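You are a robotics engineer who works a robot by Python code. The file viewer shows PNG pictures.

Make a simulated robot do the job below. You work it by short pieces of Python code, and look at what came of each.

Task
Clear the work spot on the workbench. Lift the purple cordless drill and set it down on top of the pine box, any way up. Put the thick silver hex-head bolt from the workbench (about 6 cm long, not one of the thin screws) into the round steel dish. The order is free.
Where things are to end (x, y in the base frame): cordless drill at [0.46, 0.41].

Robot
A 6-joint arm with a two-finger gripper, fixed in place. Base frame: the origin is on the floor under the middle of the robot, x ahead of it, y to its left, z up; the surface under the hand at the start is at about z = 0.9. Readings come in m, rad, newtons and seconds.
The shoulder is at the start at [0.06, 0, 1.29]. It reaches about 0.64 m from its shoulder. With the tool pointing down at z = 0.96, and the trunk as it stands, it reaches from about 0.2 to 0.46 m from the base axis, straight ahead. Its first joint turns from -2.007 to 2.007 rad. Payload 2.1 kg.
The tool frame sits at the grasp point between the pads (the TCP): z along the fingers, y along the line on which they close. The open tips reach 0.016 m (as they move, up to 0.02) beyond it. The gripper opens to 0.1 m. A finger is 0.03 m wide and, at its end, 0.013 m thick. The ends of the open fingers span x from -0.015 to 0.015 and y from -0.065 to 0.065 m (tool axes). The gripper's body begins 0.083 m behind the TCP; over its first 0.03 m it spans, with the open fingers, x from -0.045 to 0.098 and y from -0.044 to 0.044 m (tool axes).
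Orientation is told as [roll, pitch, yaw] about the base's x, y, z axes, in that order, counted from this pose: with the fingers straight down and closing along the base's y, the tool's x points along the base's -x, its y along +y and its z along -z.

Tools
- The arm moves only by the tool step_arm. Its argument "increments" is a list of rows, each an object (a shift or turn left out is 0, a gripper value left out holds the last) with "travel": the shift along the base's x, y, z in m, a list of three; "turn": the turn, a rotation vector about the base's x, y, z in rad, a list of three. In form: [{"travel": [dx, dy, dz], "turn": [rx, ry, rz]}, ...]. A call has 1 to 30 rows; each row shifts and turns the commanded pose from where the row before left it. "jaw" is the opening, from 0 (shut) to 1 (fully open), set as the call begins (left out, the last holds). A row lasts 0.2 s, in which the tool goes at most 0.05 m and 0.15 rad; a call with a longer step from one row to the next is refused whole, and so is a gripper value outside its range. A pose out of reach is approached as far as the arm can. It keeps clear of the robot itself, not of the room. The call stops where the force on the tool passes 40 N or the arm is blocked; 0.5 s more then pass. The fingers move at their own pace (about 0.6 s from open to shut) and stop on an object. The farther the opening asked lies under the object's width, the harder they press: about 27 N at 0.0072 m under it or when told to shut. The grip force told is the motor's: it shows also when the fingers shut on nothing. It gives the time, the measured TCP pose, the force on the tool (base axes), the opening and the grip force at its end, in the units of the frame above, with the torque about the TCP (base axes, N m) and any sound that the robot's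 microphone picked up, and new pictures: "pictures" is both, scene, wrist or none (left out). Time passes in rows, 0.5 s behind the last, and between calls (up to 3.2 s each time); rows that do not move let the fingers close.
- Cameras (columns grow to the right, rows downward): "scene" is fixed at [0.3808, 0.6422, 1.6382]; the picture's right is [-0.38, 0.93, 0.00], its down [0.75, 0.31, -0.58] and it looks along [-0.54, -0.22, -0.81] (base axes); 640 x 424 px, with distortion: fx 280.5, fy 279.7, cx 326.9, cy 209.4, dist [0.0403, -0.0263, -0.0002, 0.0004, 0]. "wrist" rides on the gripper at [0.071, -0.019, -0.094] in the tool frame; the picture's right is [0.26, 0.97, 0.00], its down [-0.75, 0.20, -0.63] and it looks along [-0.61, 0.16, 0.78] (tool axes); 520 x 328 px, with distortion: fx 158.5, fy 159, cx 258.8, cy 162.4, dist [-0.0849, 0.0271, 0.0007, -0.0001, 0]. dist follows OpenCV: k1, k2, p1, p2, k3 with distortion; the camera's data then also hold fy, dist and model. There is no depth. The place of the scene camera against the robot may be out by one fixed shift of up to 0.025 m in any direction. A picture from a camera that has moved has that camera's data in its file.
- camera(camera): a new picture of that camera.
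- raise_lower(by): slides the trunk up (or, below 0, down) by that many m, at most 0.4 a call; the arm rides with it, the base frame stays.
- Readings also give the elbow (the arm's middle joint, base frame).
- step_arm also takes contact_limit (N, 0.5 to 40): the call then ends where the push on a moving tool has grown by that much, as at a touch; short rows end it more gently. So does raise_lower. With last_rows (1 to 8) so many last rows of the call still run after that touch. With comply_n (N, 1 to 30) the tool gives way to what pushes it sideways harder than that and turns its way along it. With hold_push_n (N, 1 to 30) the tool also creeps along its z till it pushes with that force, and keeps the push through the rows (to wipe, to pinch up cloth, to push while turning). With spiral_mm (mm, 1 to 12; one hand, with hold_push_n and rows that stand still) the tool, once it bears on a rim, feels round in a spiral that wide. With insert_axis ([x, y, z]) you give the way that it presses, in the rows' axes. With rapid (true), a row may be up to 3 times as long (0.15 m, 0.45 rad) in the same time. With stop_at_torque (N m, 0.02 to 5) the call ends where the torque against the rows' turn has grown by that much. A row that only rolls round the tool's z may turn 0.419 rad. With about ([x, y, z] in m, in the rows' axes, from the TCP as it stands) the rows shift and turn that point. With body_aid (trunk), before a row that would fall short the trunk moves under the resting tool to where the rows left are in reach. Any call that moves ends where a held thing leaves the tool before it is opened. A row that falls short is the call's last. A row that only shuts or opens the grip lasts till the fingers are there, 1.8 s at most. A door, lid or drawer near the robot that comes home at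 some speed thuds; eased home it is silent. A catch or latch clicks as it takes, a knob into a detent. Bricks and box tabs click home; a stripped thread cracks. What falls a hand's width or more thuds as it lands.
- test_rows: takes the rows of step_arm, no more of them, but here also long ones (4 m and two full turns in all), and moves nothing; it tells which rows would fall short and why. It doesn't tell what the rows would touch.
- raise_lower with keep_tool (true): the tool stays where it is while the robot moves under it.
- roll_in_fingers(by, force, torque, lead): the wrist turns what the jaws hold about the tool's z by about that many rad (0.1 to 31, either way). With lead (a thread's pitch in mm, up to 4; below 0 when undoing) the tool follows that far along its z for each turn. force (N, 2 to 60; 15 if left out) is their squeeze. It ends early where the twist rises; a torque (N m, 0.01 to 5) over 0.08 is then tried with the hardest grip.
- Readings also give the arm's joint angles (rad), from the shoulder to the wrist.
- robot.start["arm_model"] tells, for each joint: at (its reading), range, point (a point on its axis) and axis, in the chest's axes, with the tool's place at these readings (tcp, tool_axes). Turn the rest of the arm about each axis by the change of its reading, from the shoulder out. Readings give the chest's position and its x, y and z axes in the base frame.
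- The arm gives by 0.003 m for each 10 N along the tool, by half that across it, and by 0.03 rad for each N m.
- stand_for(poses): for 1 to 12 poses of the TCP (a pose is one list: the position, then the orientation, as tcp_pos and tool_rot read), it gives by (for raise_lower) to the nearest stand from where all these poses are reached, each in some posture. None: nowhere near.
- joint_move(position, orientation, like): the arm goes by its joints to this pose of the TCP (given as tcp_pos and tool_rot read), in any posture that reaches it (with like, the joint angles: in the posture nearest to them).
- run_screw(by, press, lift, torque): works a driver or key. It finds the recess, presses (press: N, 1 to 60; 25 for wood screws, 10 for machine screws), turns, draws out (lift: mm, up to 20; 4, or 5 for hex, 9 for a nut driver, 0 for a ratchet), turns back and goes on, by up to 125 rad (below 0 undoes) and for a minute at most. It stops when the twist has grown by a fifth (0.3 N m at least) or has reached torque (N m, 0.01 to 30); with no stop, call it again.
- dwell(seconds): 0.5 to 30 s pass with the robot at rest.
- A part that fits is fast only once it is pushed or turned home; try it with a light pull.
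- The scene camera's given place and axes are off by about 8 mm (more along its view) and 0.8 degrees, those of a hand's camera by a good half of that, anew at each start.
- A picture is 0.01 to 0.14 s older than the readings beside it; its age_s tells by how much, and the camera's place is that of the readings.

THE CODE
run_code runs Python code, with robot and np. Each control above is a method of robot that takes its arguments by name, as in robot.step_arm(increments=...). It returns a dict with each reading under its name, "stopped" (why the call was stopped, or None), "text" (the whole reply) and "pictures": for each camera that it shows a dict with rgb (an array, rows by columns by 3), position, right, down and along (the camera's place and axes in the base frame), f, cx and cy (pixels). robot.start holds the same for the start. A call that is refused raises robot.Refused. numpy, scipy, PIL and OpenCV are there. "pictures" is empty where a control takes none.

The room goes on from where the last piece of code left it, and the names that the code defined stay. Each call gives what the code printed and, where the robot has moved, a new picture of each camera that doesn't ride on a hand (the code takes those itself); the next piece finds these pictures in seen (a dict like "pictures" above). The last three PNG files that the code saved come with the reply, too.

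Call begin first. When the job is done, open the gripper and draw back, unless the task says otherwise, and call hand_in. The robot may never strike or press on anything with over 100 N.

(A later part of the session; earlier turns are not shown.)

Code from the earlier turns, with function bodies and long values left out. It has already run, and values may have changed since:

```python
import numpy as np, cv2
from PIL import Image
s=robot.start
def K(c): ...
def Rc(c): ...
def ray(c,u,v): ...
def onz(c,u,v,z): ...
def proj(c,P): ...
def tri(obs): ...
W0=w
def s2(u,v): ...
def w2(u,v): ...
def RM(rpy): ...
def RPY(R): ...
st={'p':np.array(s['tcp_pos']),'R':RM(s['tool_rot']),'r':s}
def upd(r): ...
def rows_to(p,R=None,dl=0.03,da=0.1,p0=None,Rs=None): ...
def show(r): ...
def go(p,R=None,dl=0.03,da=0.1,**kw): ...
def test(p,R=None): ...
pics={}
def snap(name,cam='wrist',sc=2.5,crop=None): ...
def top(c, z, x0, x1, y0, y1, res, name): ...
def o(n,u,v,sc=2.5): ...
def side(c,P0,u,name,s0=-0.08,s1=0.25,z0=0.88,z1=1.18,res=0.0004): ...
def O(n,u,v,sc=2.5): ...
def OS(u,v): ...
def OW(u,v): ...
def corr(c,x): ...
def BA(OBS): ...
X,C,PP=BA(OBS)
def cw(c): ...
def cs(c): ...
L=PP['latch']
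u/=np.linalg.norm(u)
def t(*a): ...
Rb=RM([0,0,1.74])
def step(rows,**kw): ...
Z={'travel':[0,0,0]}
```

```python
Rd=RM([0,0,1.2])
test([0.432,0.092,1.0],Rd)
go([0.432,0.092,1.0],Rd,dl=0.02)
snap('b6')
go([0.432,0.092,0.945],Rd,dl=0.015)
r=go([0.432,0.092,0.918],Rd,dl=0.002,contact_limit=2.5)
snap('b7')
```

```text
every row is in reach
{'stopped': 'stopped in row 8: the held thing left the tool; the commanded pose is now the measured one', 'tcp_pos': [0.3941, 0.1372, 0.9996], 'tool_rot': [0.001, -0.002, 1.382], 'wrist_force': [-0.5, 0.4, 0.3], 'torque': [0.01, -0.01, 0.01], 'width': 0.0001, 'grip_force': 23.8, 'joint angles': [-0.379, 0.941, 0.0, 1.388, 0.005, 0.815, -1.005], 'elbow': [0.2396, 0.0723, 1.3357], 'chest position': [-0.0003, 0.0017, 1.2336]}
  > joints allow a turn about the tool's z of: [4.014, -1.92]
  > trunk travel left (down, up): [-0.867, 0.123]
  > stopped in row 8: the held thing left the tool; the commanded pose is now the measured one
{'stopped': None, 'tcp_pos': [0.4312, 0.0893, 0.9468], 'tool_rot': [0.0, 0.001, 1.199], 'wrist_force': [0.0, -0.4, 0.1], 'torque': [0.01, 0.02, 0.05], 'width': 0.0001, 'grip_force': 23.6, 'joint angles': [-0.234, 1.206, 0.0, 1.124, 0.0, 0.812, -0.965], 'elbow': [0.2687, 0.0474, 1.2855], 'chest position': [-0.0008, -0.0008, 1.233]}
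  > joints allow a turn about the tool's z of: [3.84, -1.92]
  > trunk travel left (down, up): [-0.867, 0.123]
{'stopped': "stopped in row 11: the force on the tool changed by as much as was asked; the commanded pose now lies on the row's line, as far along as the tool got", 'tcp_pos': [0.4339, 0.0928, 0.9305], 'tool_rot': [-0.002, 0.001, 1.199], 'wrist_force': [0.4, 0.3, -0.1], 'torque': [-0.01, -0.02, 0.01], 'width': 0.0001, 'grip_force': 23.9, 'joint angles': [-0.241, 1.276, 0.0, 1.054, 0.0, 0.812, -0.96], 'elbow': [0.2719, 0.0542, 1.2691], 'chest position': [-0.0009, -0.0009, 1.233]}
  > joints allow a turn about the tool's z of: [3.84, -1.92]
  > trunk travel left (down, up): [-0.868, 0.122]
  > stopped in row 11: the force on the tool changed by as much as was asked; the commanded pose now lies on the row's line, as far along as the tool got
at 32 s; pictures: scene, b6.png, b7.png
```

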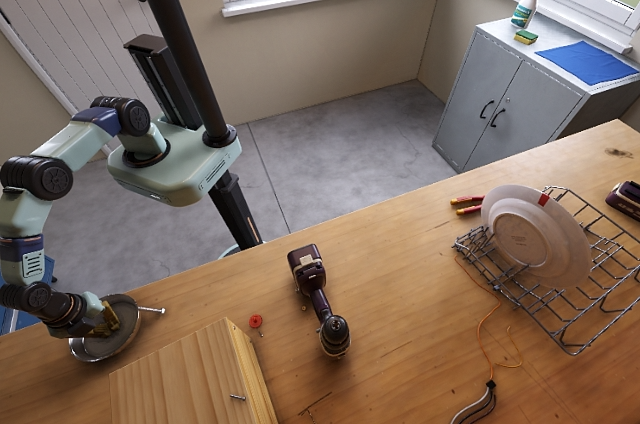

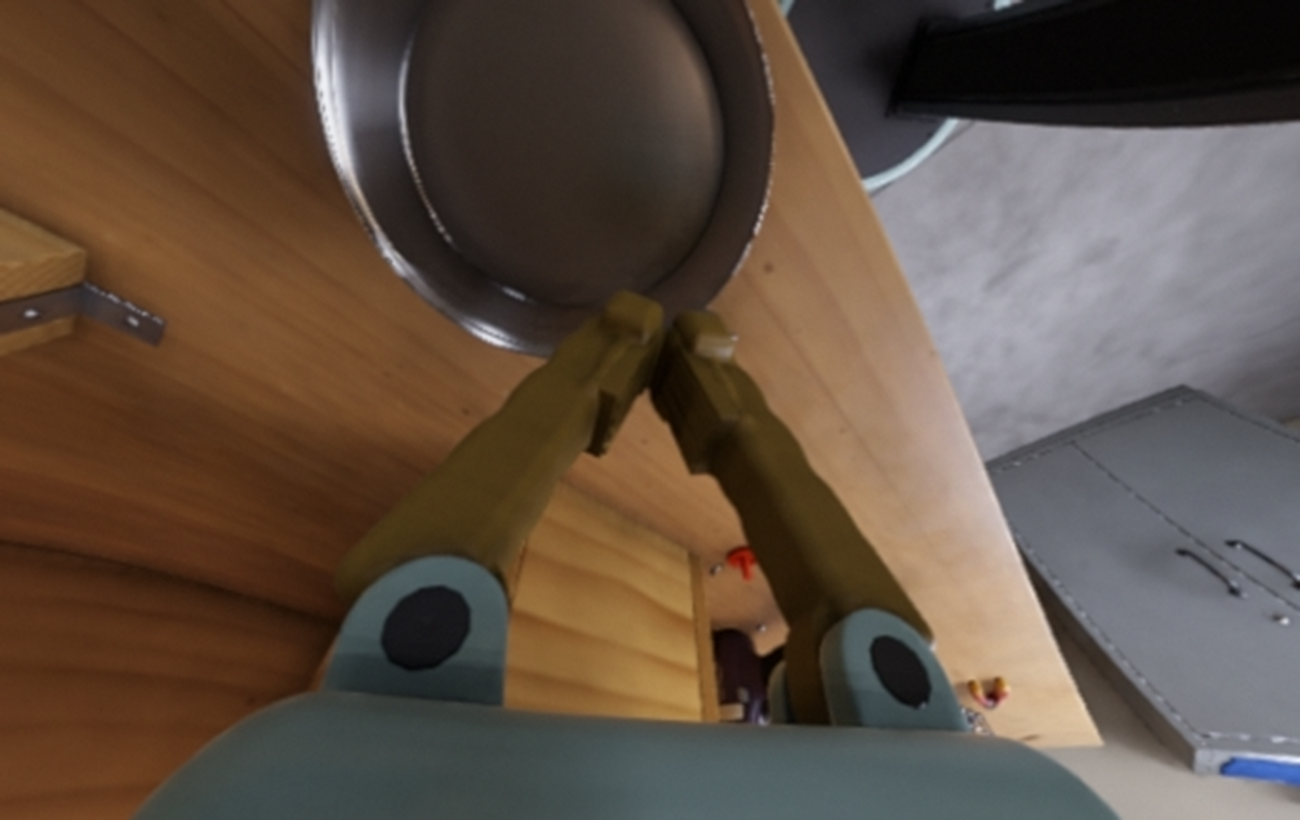

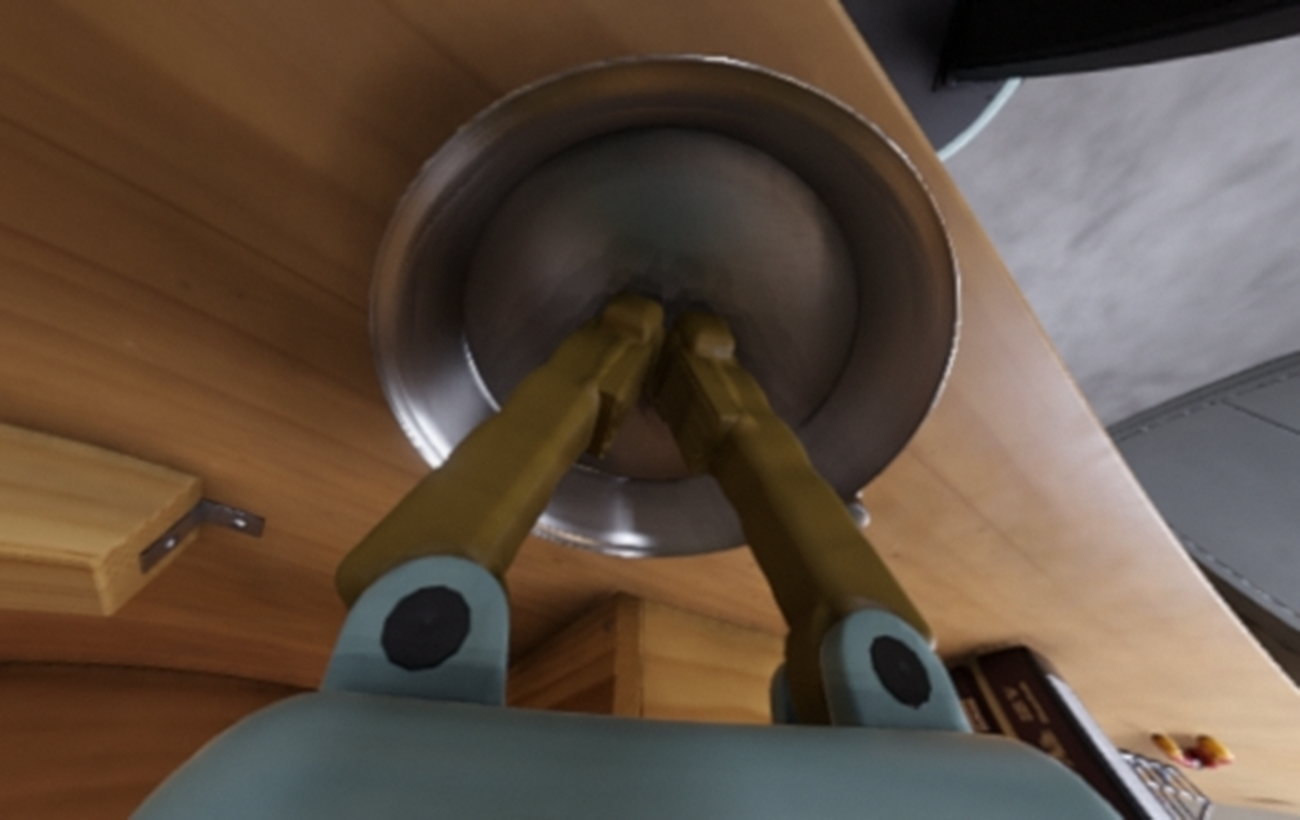

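```python
class Stop(Exception): pass
def go(p,R=None,dl=0.03,da=0.1,ok=False,**kw):
    rows=rows_to(p,R,dl,da)
    while rows:
        r=robot.step_arm(increments=rows[:30],**kw);upd(r);rows=rows[30:]
        if r['stopped']: break
    show(r)
    if r['stopped'] and not ok: raise Stop(r['stopped'])
    return r
go([0.432,0.092,1.01],Rd,dl=0.015)
go([0.36,0.16,1.01],RM([0,0,1.7]),jaw=0.5)
c=snap('b8')
c=robot.camera(camera='scene')['pictures']['scene'];pics['S2']=c
Image.fromarray(c['rgb'][250:380,50:230]).resize((1260,910),Image.LANCZOS).save('d.png')
```

```text
{'stopped': None, 'tcp_pos': [0.4314, 0.0896, 1.0108], 'tool_rot': [-0.002, -0.001, 1.199], 'wrist_force': [-0.4, 0.0, 0.3], 'torque': [0.02, -0.03, -0.02], 'width': 0.0001, 'grip_force': 24.3, 'joint angles': [-0.236, 1.011, 0.0, 1.182, 0.0, 0.949, -0.963], 'elbow': [0.2551, 0.0492, 1.3245], 'chest position': [-0.0008, -0.0009, 1.233]}
  > joints allow a turn about the tool's z of: [3.84, -1.92]
  > trunk travel left (down, up): [-0.868, 0.122]
{'stopped': None, 'tcp_pos': [0.3609, 0.1619, 1.009], 'tool_rot': [0.007, -0.002, 1.703], 'wrist_force': [-0.2, 0.1, -0.3], 'torque': [0.02, 0.03, -0.02], 'width': 0.0498, 'grip_force': 0.0, 'joint angles': [-0.489, 0.841, 0.0, 1.546, 0.005, 0.759, -1.218], 'elbow': [0.2205, 0.087, 1.3587], 'chest position': [-0.0006, -0.0009, 1.233]}
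  > joints allow a turn about the tool's z of: [4.189, -1.745]
  > trunk travel left (down, up): [-0.868, 0.122]
at 36 s; pictures: scene, b8.png, d.png
```

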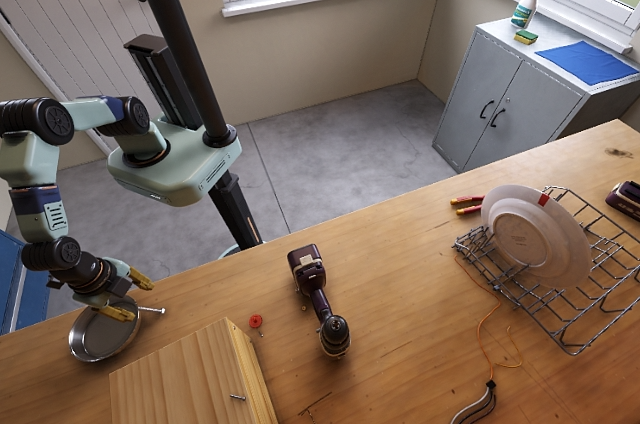

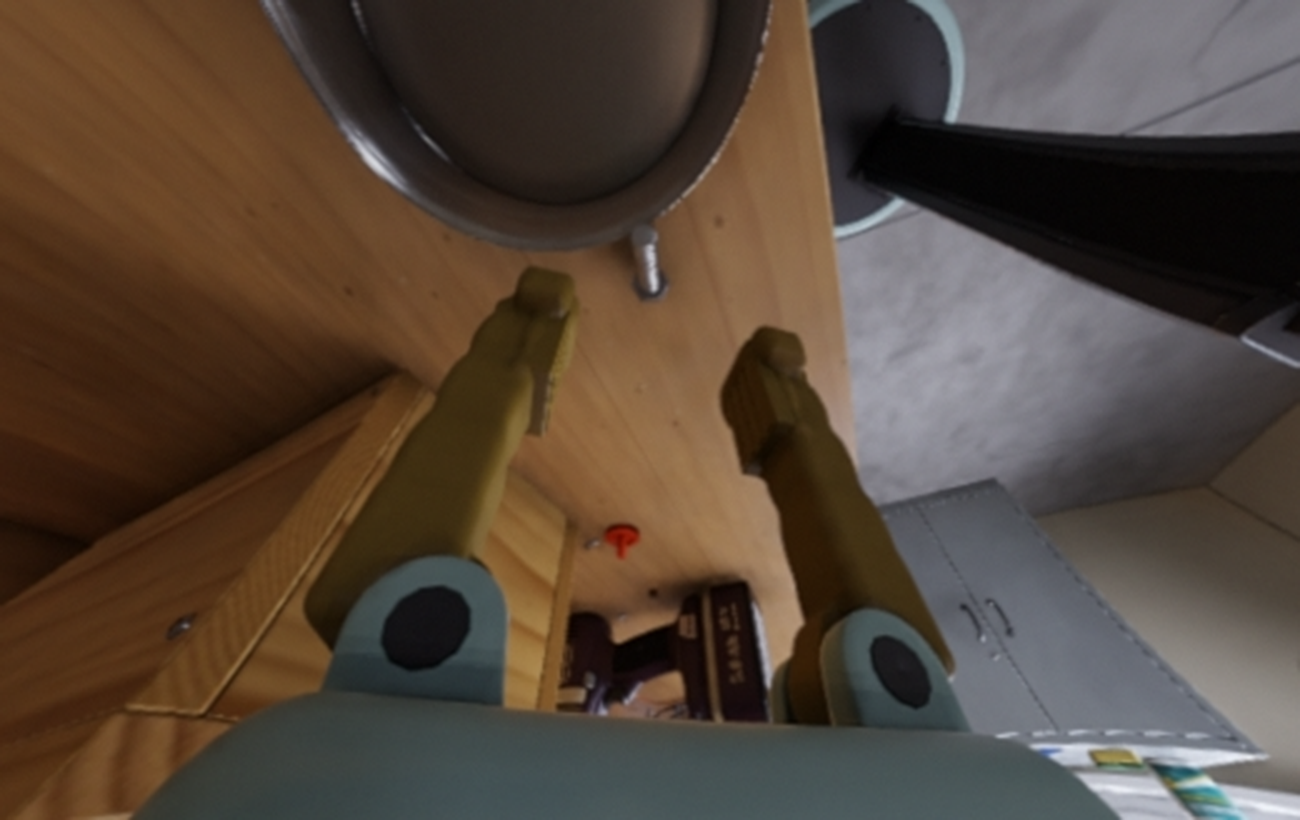

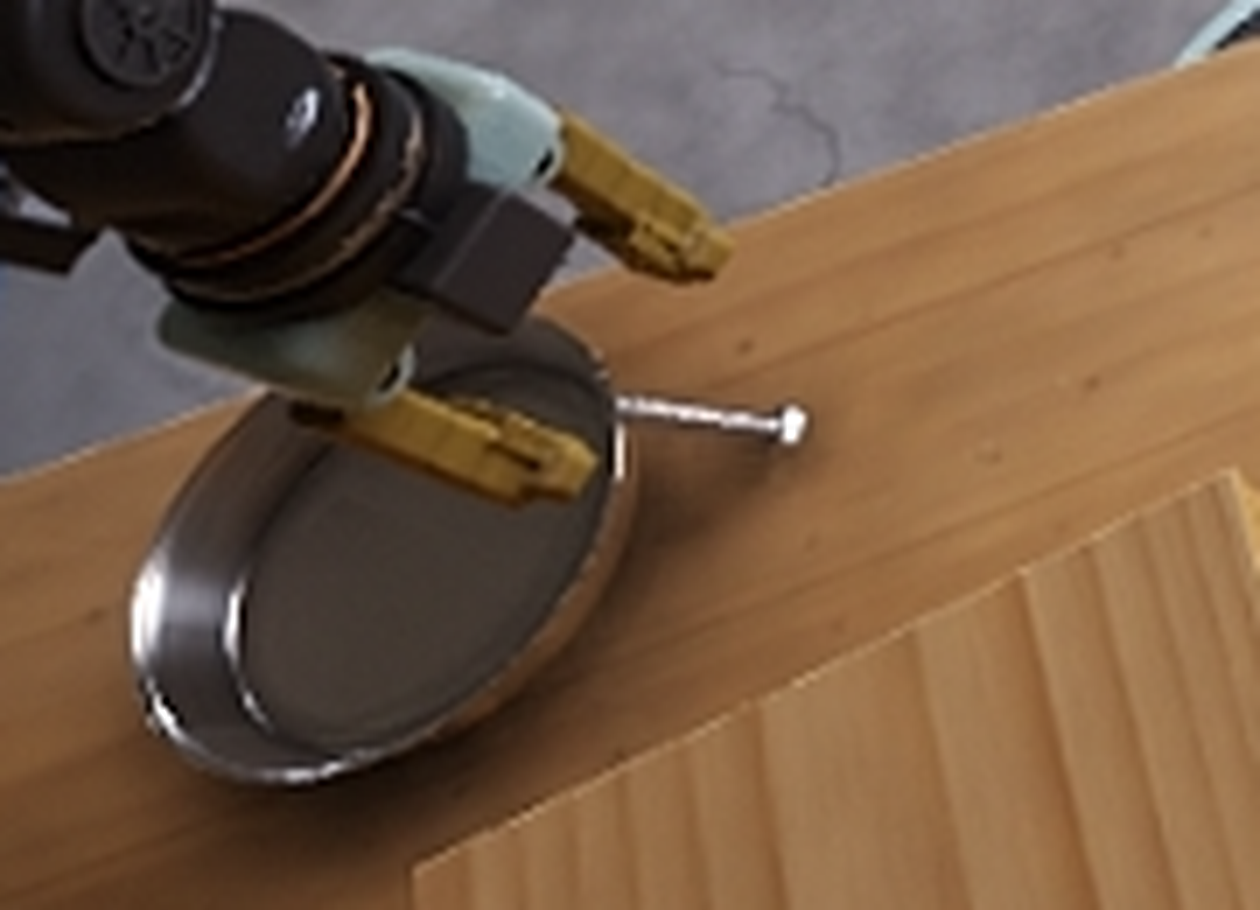

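```python
C['b8']=cw(pics['b8']);C['S2']=cs(pics['S2'])
def OS2(u,v): return ('S2',50+(u+.5)/7-.5,250+(v+.5)/7-.5)
print('tip',t(O('b8',645,235),OS2(617,405)),'head',t(O('b8',651,288),OS2(793,425)))
go([0.345,0.165,1.0],RM([0,0,0.6]))
c=snap('b9');C['b9']=cw(c)
Image.fromarray(c['rgb'][40:200,180:360]).resize((1080,960),Image.BICUBIC).save('d.png')
```

```text
tip (array([0.3713, 0.1421, 0.9488]), [0.0004, 0.0004]) head (array([0.3533, 0.1766, 0.9089]), [0.001, 0.001])
{'stopped': None, 'tcp_pos': [0.3442, 0.1654, 1.0008], 'tool_rot': [-0.005, 0.002, 0.592], 'wrist_force': [-0.4, -0.2, 0.8], 'torque': [0.04, 0.01, 0.0], 'width': 0.0498, 'grip_force': 0.0, 'joint angles': [-0.525, 0.817, 0.0, 1.653, -0.009, 0.672, -0.061], 'elbow': [0.2158, 0.091, 1.3602], 'chest position': [-0.0009, -0.0008, 1.233]}
  > joints allow a turn about the tool's z of: [2.967, -2.967]
  > trunk travel left (down, up): [-0.868, 0.122]
at 38 s; pictures: scene, b9.png, d.png
```

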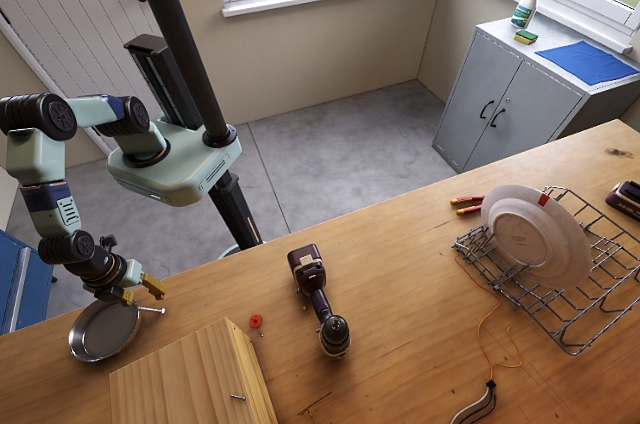

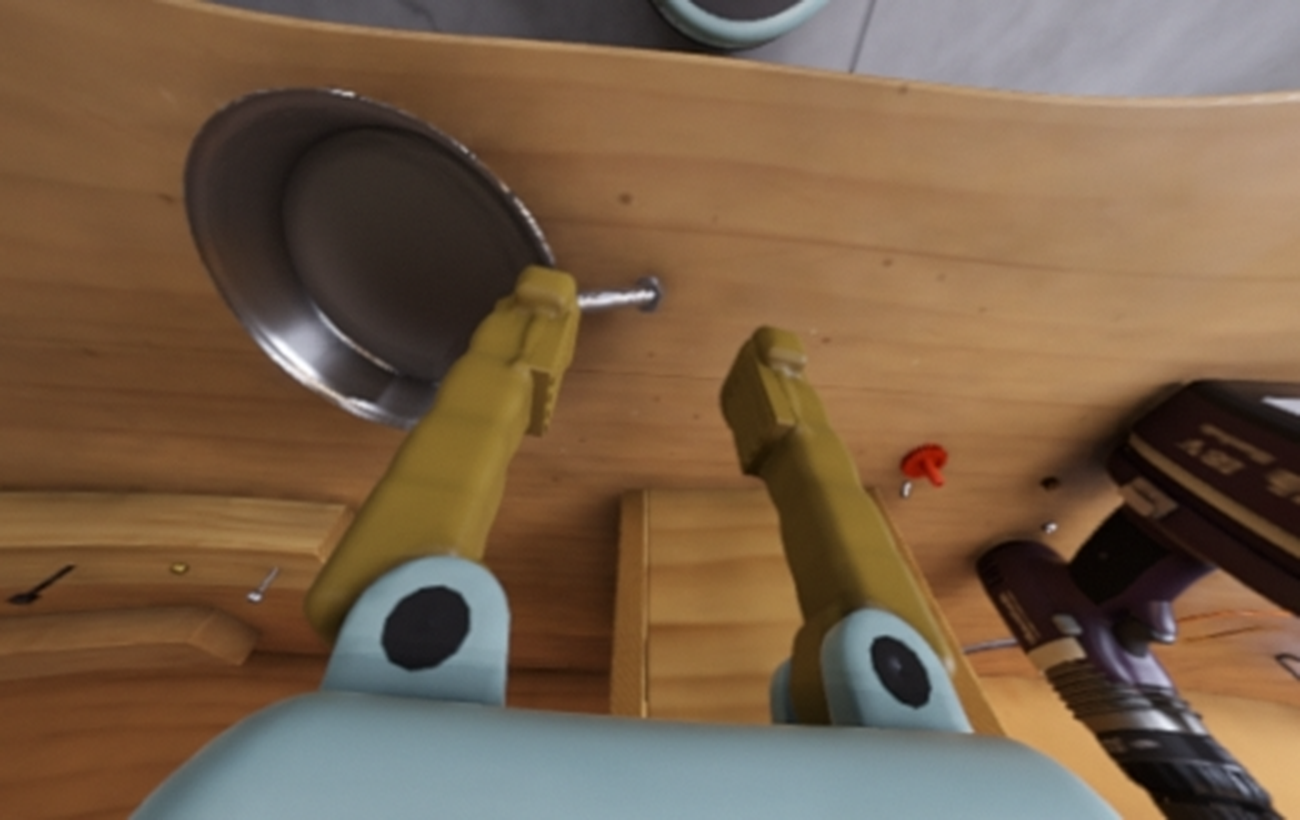

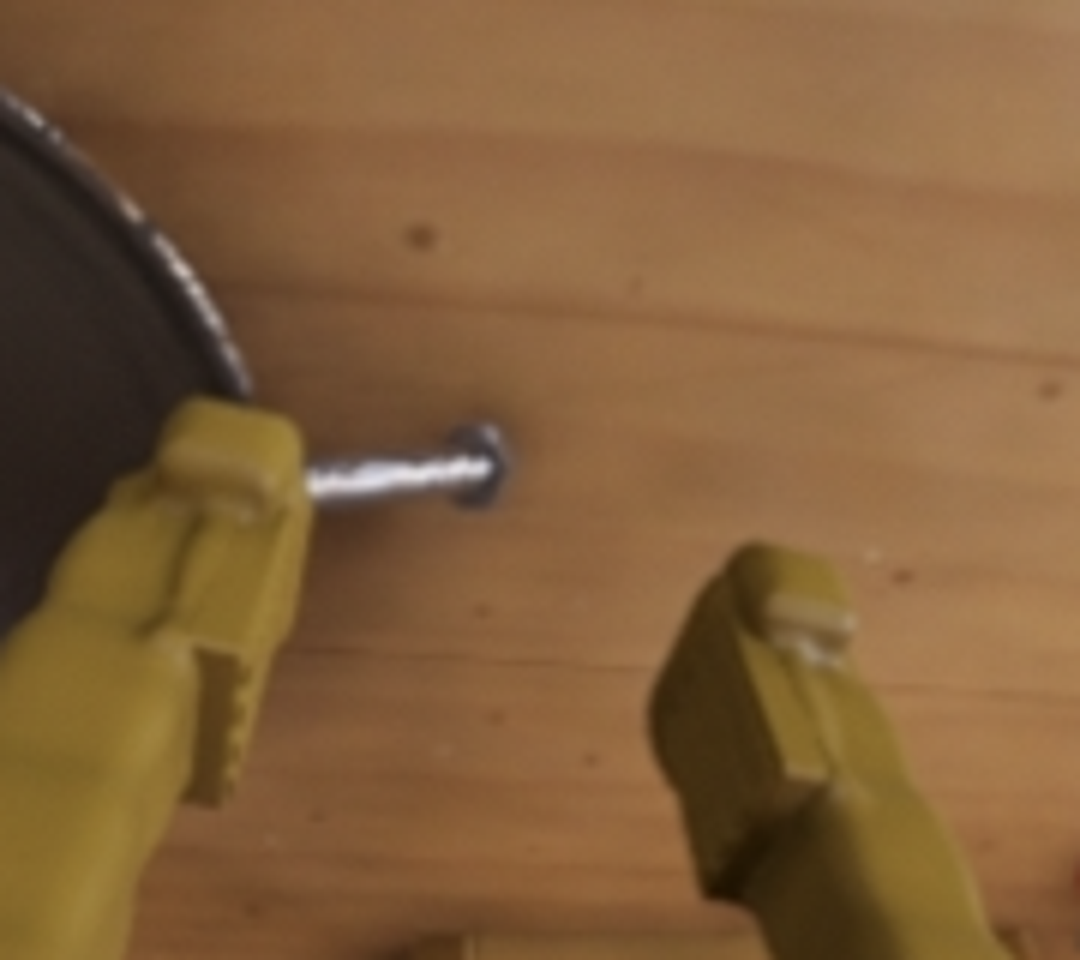

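```python
print('head',t(O('b8',651,288),OS2(793,425),O('b9',650,294)))
# wrist camera in the tool frame
Rt=RM(s['tool_rot']);c0=cw(W0)
def toolcam(rgb):
    d=dict(c0);d['position']=Rt.T@(c0['position']-np.array(s['tcp_pos']))
    for k in('right','down','along'): d[k]=Rt.T@c0[k]
    d['rgb']=rgb;return d
print(toolcam(None)['position'])
def fing(n,x=0.012,res=0.0003):
    c=toolcam(pics[n]['rgb']);ys=np.arange(-0.075,0.075,res);zs=np.arange(0.03,-0.1,-res)
    Zz,Y=np.meshgrid(zs,ys,indexing='ij');P=np.stack([np.full_like(Y,x),Y,Zz],-1).reshape(-1,3)
    uv=proj(c,P).reshape(*Y.shape,2).astype(np.float32);im=cv2.remap(c['rgb'],uv[...,0],uv[...,1],cv2.INTER_CUBIC)
    im=(255*(im/255.)**0.65).astype(np.uint8).copy()
    for z in np.arange(-0.1,0.03,0.01):
        i=int(round((0.03-z)/res));cv2.putText(im,'%.2f'%z,(2,i+4),0,0.35,(0,255,0),1)
        for y in np.arange(-0.07,0.075,0.01): cv2.circle(im,(int(round((y+0.075)/res)),i),1,(0,255,0) if abs(y)>1e-6 else (255,0,0),-1)
    return im
Image.fromarray(np.vstack([np.hstack([fing('v1'),fing('b9')]),np.hstack([fing('b5'),fing('b6')])])).save('f.png')
```

```text
head (array([0.3541, 0.1761, 0.9095]), [0.0004, 0.0019, 0.0017])
[ 0.06466073 -0.01526274 -0.09661054]
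at 38 s; pictures: f.png
```

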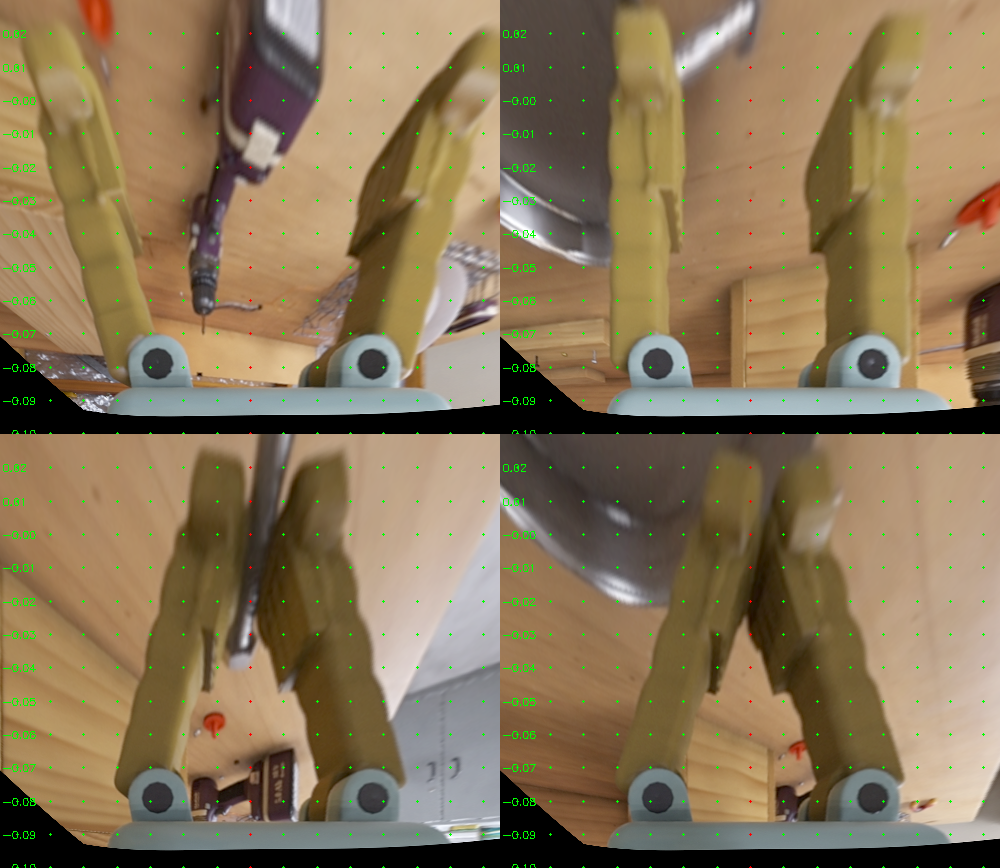

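```python
H=np.array([0.3537,0.1763,0.9093]);T=np.array([0.3713,0.1421,0.9488]);e=(T-H)/np.linalg.norm(T-H)
zt=np.array([0,0,-1.])+e*e[2];zt/=np.linalg.norm(zt);Rg=np.c_[e,np.cross(zt,e),zt];print(RPY(Rg))
Pg=H+0.024*e-0.010*zt;print(Pg)
r=robot.raise_lower(by=-0.05,keep_tool=True);upd(r);show(r)
go([0.345,0.18,1.01],RM([0,0,2.05]),jaw=0.3)
test(Pg-0.05*zt,Rg)
```

```text
[2.22044605e-16 7.98698961e-01 2.04607132e+00]
[0.35808312 0.1677828  0.93347117]
{'stopped': None, 'tcp_pos': [0.3444, 0.1659, 1.0013], 'tool_rot': [-0.006, 0.0, 0.596], 'wrist_force': [0.1, -0.2, 0.3], 'torque': [-0.01, 0.0, -0.01], 'width': 0.0498, 'grip_force': 0.0, 'joint angles': [-0.527, 0.675, 0.0, 1.637, -0.007, 0.827, -0.065], 'elbow': [0.1993, 0.0806, 1.3371], 'chest position': [0.0001, 0.0005, 1.1837]}
  > trunk travel left (down, up): [-0.818, 0.172]
{'stopped': None, 'tcp_pos': [0.3452, 0.1773, 1.0097], 'tool_rot': [0.002, 0.002, 2.05], 'wrist_force': [-0.3, -0.2, 0.1], 'torque': [0.01, 0.0, 0.02], 'width': 0.0301, 'grip_force': 0.0, 'joint angles': [-0.559, 0.682, 0.0, 1.576, -0.002, 0.885, -1.489], 'elbow': [0.1989, 0.0832, 1.3356], 'chest position': [0.0, 0.0005, 1.1837]}
  > joints allow a turn about the tool's z of: [4.363, -1.396]
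  > trunk travel left (down, up): [-0.818, 0.172]
every row is in reach
at 43 s; pictures: scene
```

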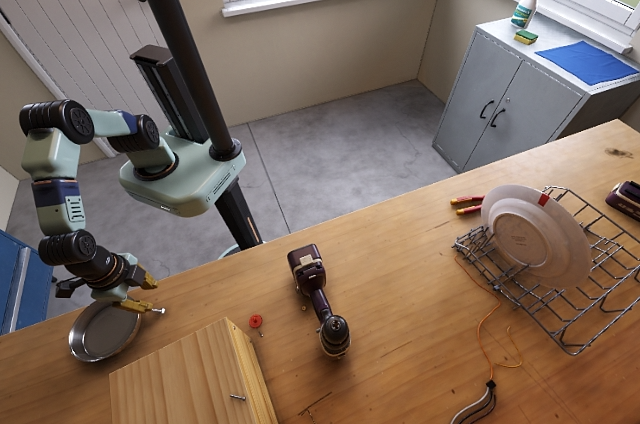

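```python
go(Pg-0.045*zt,Rg,dl=0.015,da=0.07)
c=snap('b10');C['b10']=cw(c)
def mark(n,pts,sc=2.5,lines=()):
    im=np.array(Image.fromarray(pics[n]['rgb']).resize((int(pics[n]['rgb'].shape[1]*sc),int(pics[n]['rgb'].shape[0]*sc)),Image.LANCZOS))
    for p in proj(C[n],pts): cv2.circle(im,tuple(int(v) for v in (p+.5)*sc-.5),3,(0,255,0),-1)
    Image.fromarray(im).save(n+'.png')
mark('b10',[H,T,H+0.024*e])
```

```text
{'stopped': None, 'tcp_pos': [0.3404, 0.1979, 0.9659], 'tool_rot': [-0.004, 0.799, 2.048], 'wrist_force': [-0.6, 0.7, -0.8], 'torque': [-0.01, -0.02, -0.01], 'width': 0.0301, 'grip_force': 0.1, 'joint angles': [-1.016, 1.276, 0.0, 0.949, -0.672, 1.436, -0.756], 'elbow': [0.1749, 0.184, 1.2166], 'chest position': [0.0001, 0.0008, 1.1837]}
  > joints allow a turn about the tool's z of: [3.665, -2.094]
  > trunk travel left (down, up): [-0.818, 0.172]
at 46 s; pictures: scene, b10.png
```

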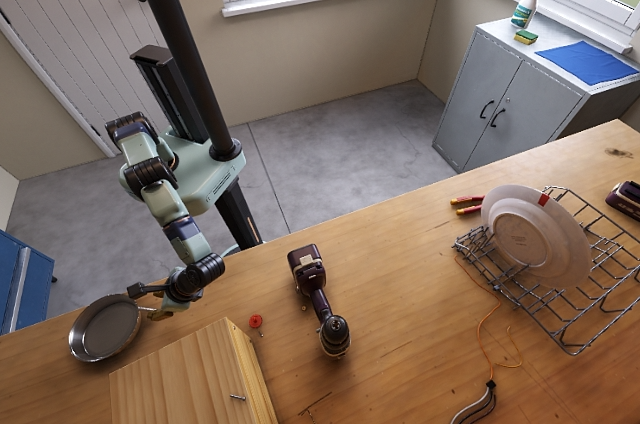

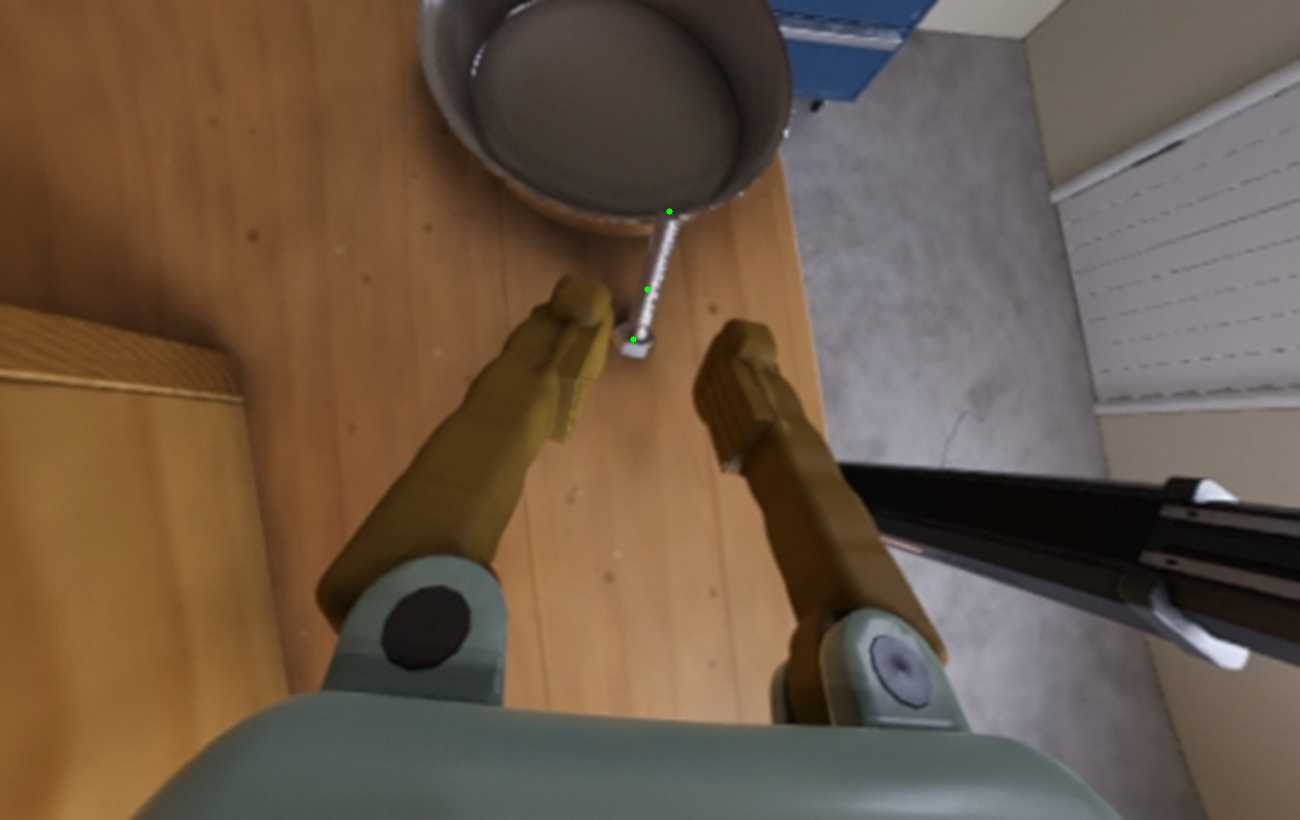

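```python
go(Pg+0.001*zt,Rg,dl=0.004,contact_limit=3)
snap('b11')
step([Z]*6,jaw=0.0)
snap('b12')
go(st['p']-0.012*zt+[0,0,0.006],Rg,dl=0.004)
r=robot.dwell(seconds=4);show(r)
snap('b13')
```

```text
{'stopped': None, 'tcp_pos': [0.3588, 0.1653, 0.9337], 'tool_rot': [-0.002, 0.798, 2.04], 'wrist_force': [0.3, 0.7, 0.3], 'torque': [-0.05, -0.01, 0.01], 'width': 0.0301, 'grip_force': 0.0, 'joint angles': [-0.93, 1.318, 0.0, 1.051, -0.731, 1.288, -0.709], 'elbow': [0.1913, 0.1741, 1.2099], 'chest position': [0.0001, 0.0005, 1.1837]}
  > joints allow a turn about the tool's z of: [3.665, -2.269]
  > trunk travel left (down, up): [-0.818, 0.172]
{'stopped': None, 'tcp_pos': [0.3592, 0.1659, 0.9337], 'tool_rot': [-0.002, 0.798, 2.04], 'wrist_force': [0.7, -0.4, 1.4], 'torque': [-0.02, 0.01, 0.01], 'width': 0.0096, 'grip_force': 27.3, 'joint angles': [-0.93, 1.318, 0.0, 1.047, -0.731, 1.292, -0.71], 'elbow': [0.1913, 0.1741, 1.2099], 'chest position': [-0.0001, 0.0004, 1.1837]}
  > mean force: [0.13, -0.02, 1.09]
  > joints allow a turn about the tool's z of: [3.665, -2.269]
  > trunk travel left (down, up): [-0.818, 0.172]
{'stopped': None, 'tcp_pos': [0.3557, 0.1726, 0.9466], 'tool_rot': [0.007, 0.795, 2.051], 'wrist_force': [-0.2, 0.3, -0.3], 'torque': [0.02, -0.01, -0.02], 'width': 0.0096, 'grip_force': 26.5, 'joint angles': [-0.948, 1.279, 0.0, 1.047, -0.714, 1.326, -0.735], 'elbow': [0.1854, 0.1767, 1.2176], 'chest position': [-0.0001, 0.0006, 1.1837]}
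  > joints allow a turn about the tool's z of: [3.665, -2.269]
  > trunk travel left (down, up): [-0.818, 0.172]
{'stopped': None, 'tcp_pos': [0.356, 0.1724, 0.9464], 'tool_rot': [0.007, 0.795, 2.051], 'wrist_force': [0.1, -0.9, -1.0], 'torque': [0.02, 0.0, -0.01], 'width': 0.0096, 'grip_force': 26.5, 'joint angles': [-0.948, 1.281, 0.0, 1.047, -0.714, 1.326, -0.735], 'elbow': [0.1854, 0.1767, 1.2176], 'chest position': [0.0001, 0.0006, 1.1837]}
  > mean force: [0.04, 0.04, -0.36]
  > trunk travel left (down, up): [-0.818, 0.172]
at 56 s; pictures: scene, b11.png, b12.png, b13.png
```

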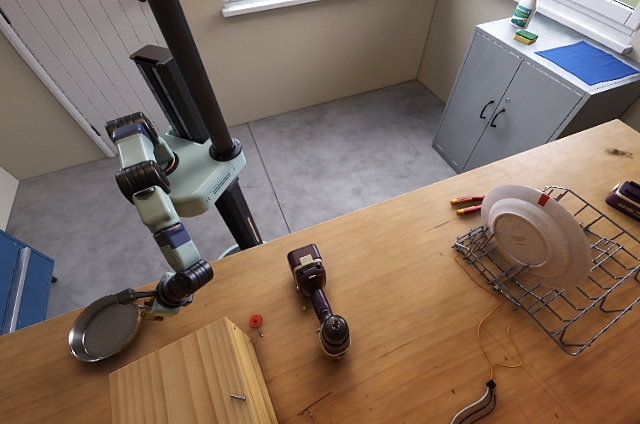

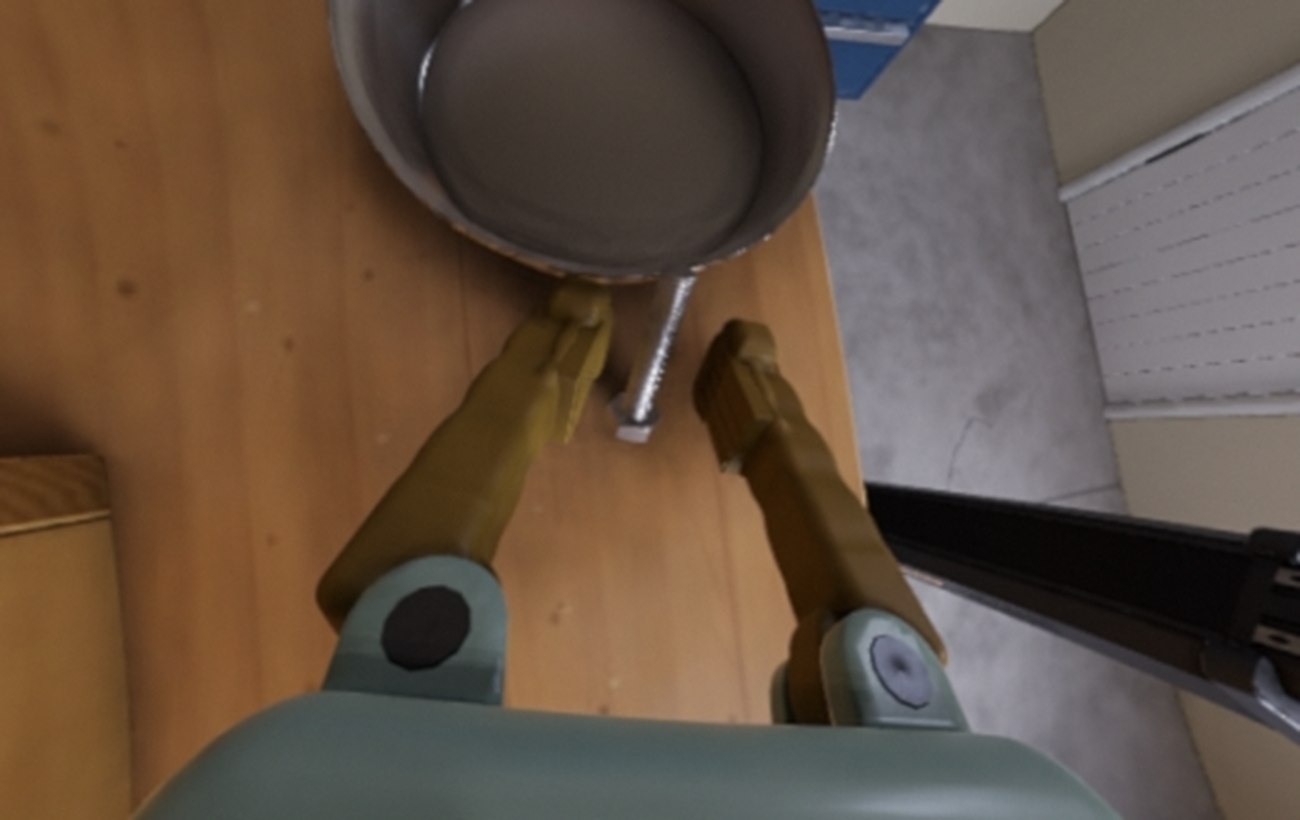

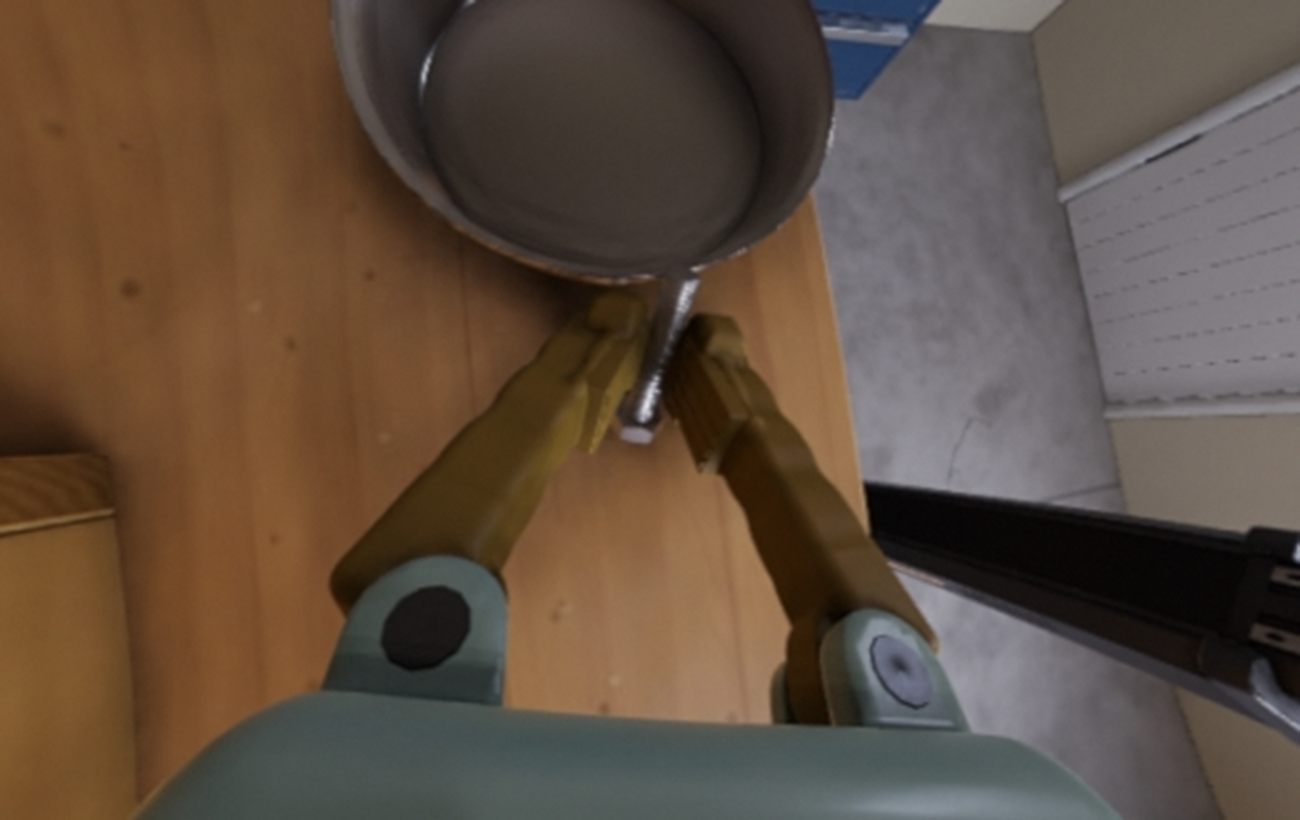

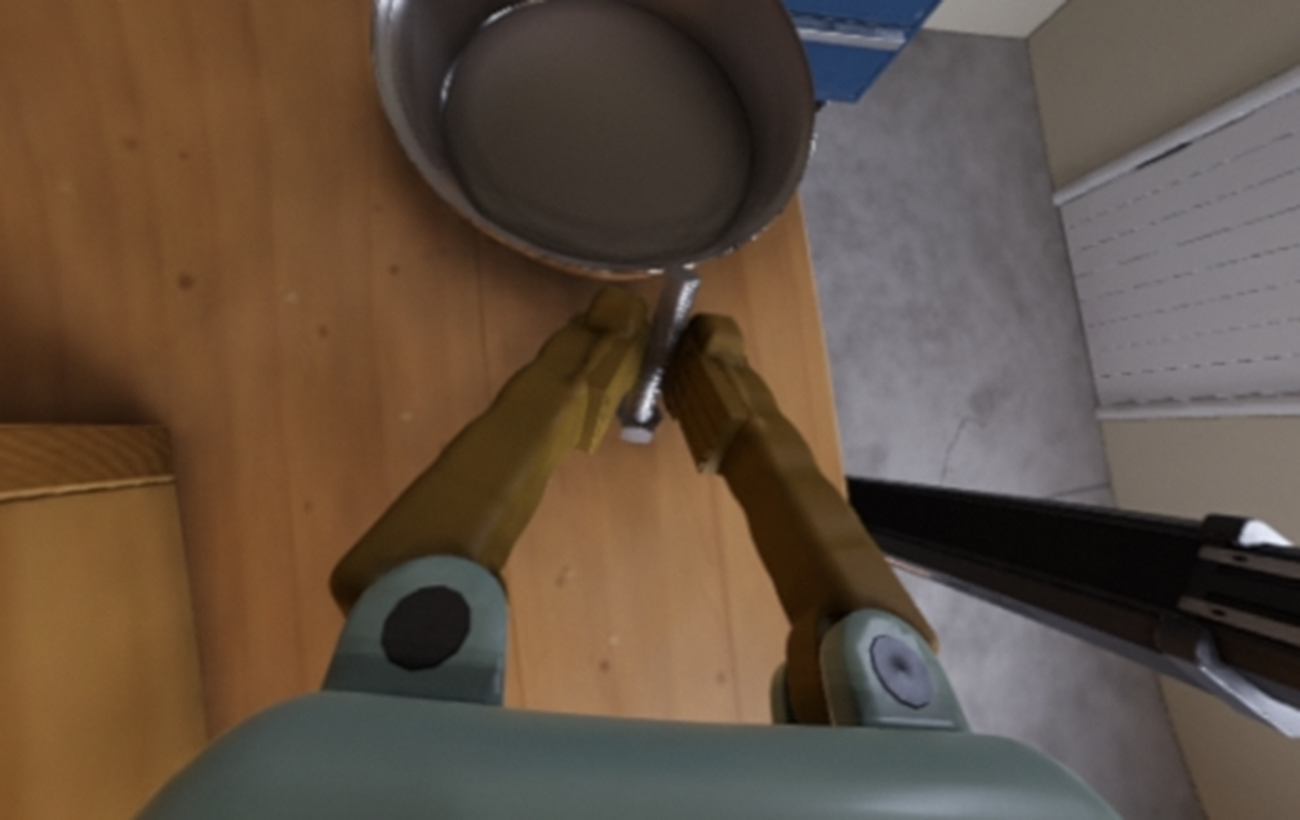

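```python
go([0.355,0.174,0.988],Rg,dl=0.008)
go([0.415,0.11,0.982],RM([0,0.5,1.9]),dl=0.008,da=0.04)
go([0.432,0.092,0.965],RM([0,0.0,1.7]),dl=0.008,da=0.05)
snap('b14')
```

```text
{'stopped': None, 'tcp_pos': [0.3562, 0.1748, 0.9897], 'tool_rot': [-0.002, 0.8, 2.045], 'wrist_force': [0.1, -0.9, -0.7], 'torque': [0.01, 0.02, -0.03], 'width': 0.0096, 'grip_force': 27.2, 'joint angles': [-0.951, 1.138, 0.0, 1.124, -0.709, 1.375, -0.771], 'elbow': [0.1847, 0.17, 1.248], 'chest position': [-0.0001, 0.0007, 1.1837]}
  > joints allow a turn about the tool's z of: [3.665, -2.094]
  > trunk travel left (down, up): [-0.818, 0.172]
{'stopped': None, 'tcp_pos': [0.4152, 0.1108, 0.9816], 'tool_rot': [-0.01, 0.499, 1.9], 'wrist_force': [0.2, 1.2, 0.1], 'torque': [0.01, 0.03, -0.01], 'width': 0.0096, 'grip_force': 26.8, 'joint angles': [-0.581, 1.023, 0.0, 1.196, -0.545, 1.114, -1.03], 'elbow': [0.2288, 0.1121, 1.2724], 'chest position': [0.0002, 0.0001, 1.1837]}
  > joints allow a turn about the tool's z of: [4.014, -1.92]
  > trunk travel left (down, up): [-0.818, 0.172]
{'stopped': None, 'tcp_pos': [0.4323, 0.0908, 0.9661], 'tool_rot': [0.008, 0.001, 1.703], 'wrist_force': [0.0, 0.6, 0.2], 'torque': [0.05, -0.01, -0.03], 'width': 0.0096, 'grip_force': 26.8, 'joint angles': [-0.241, 1.012, 0.0, 1.155, -0.002, 0.981, -1.461], 'elbow': [0.2536, 0.048, 1.275], 'chest position': [0.0002, 0.0002, 1.1837]}
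  > joints allow a turn about the tool's z of: [4.363, -1.396]
  > trunk travel left (down, up): [-0.818, 0.172]
at 63 s; pictures: scene, b14.png
```

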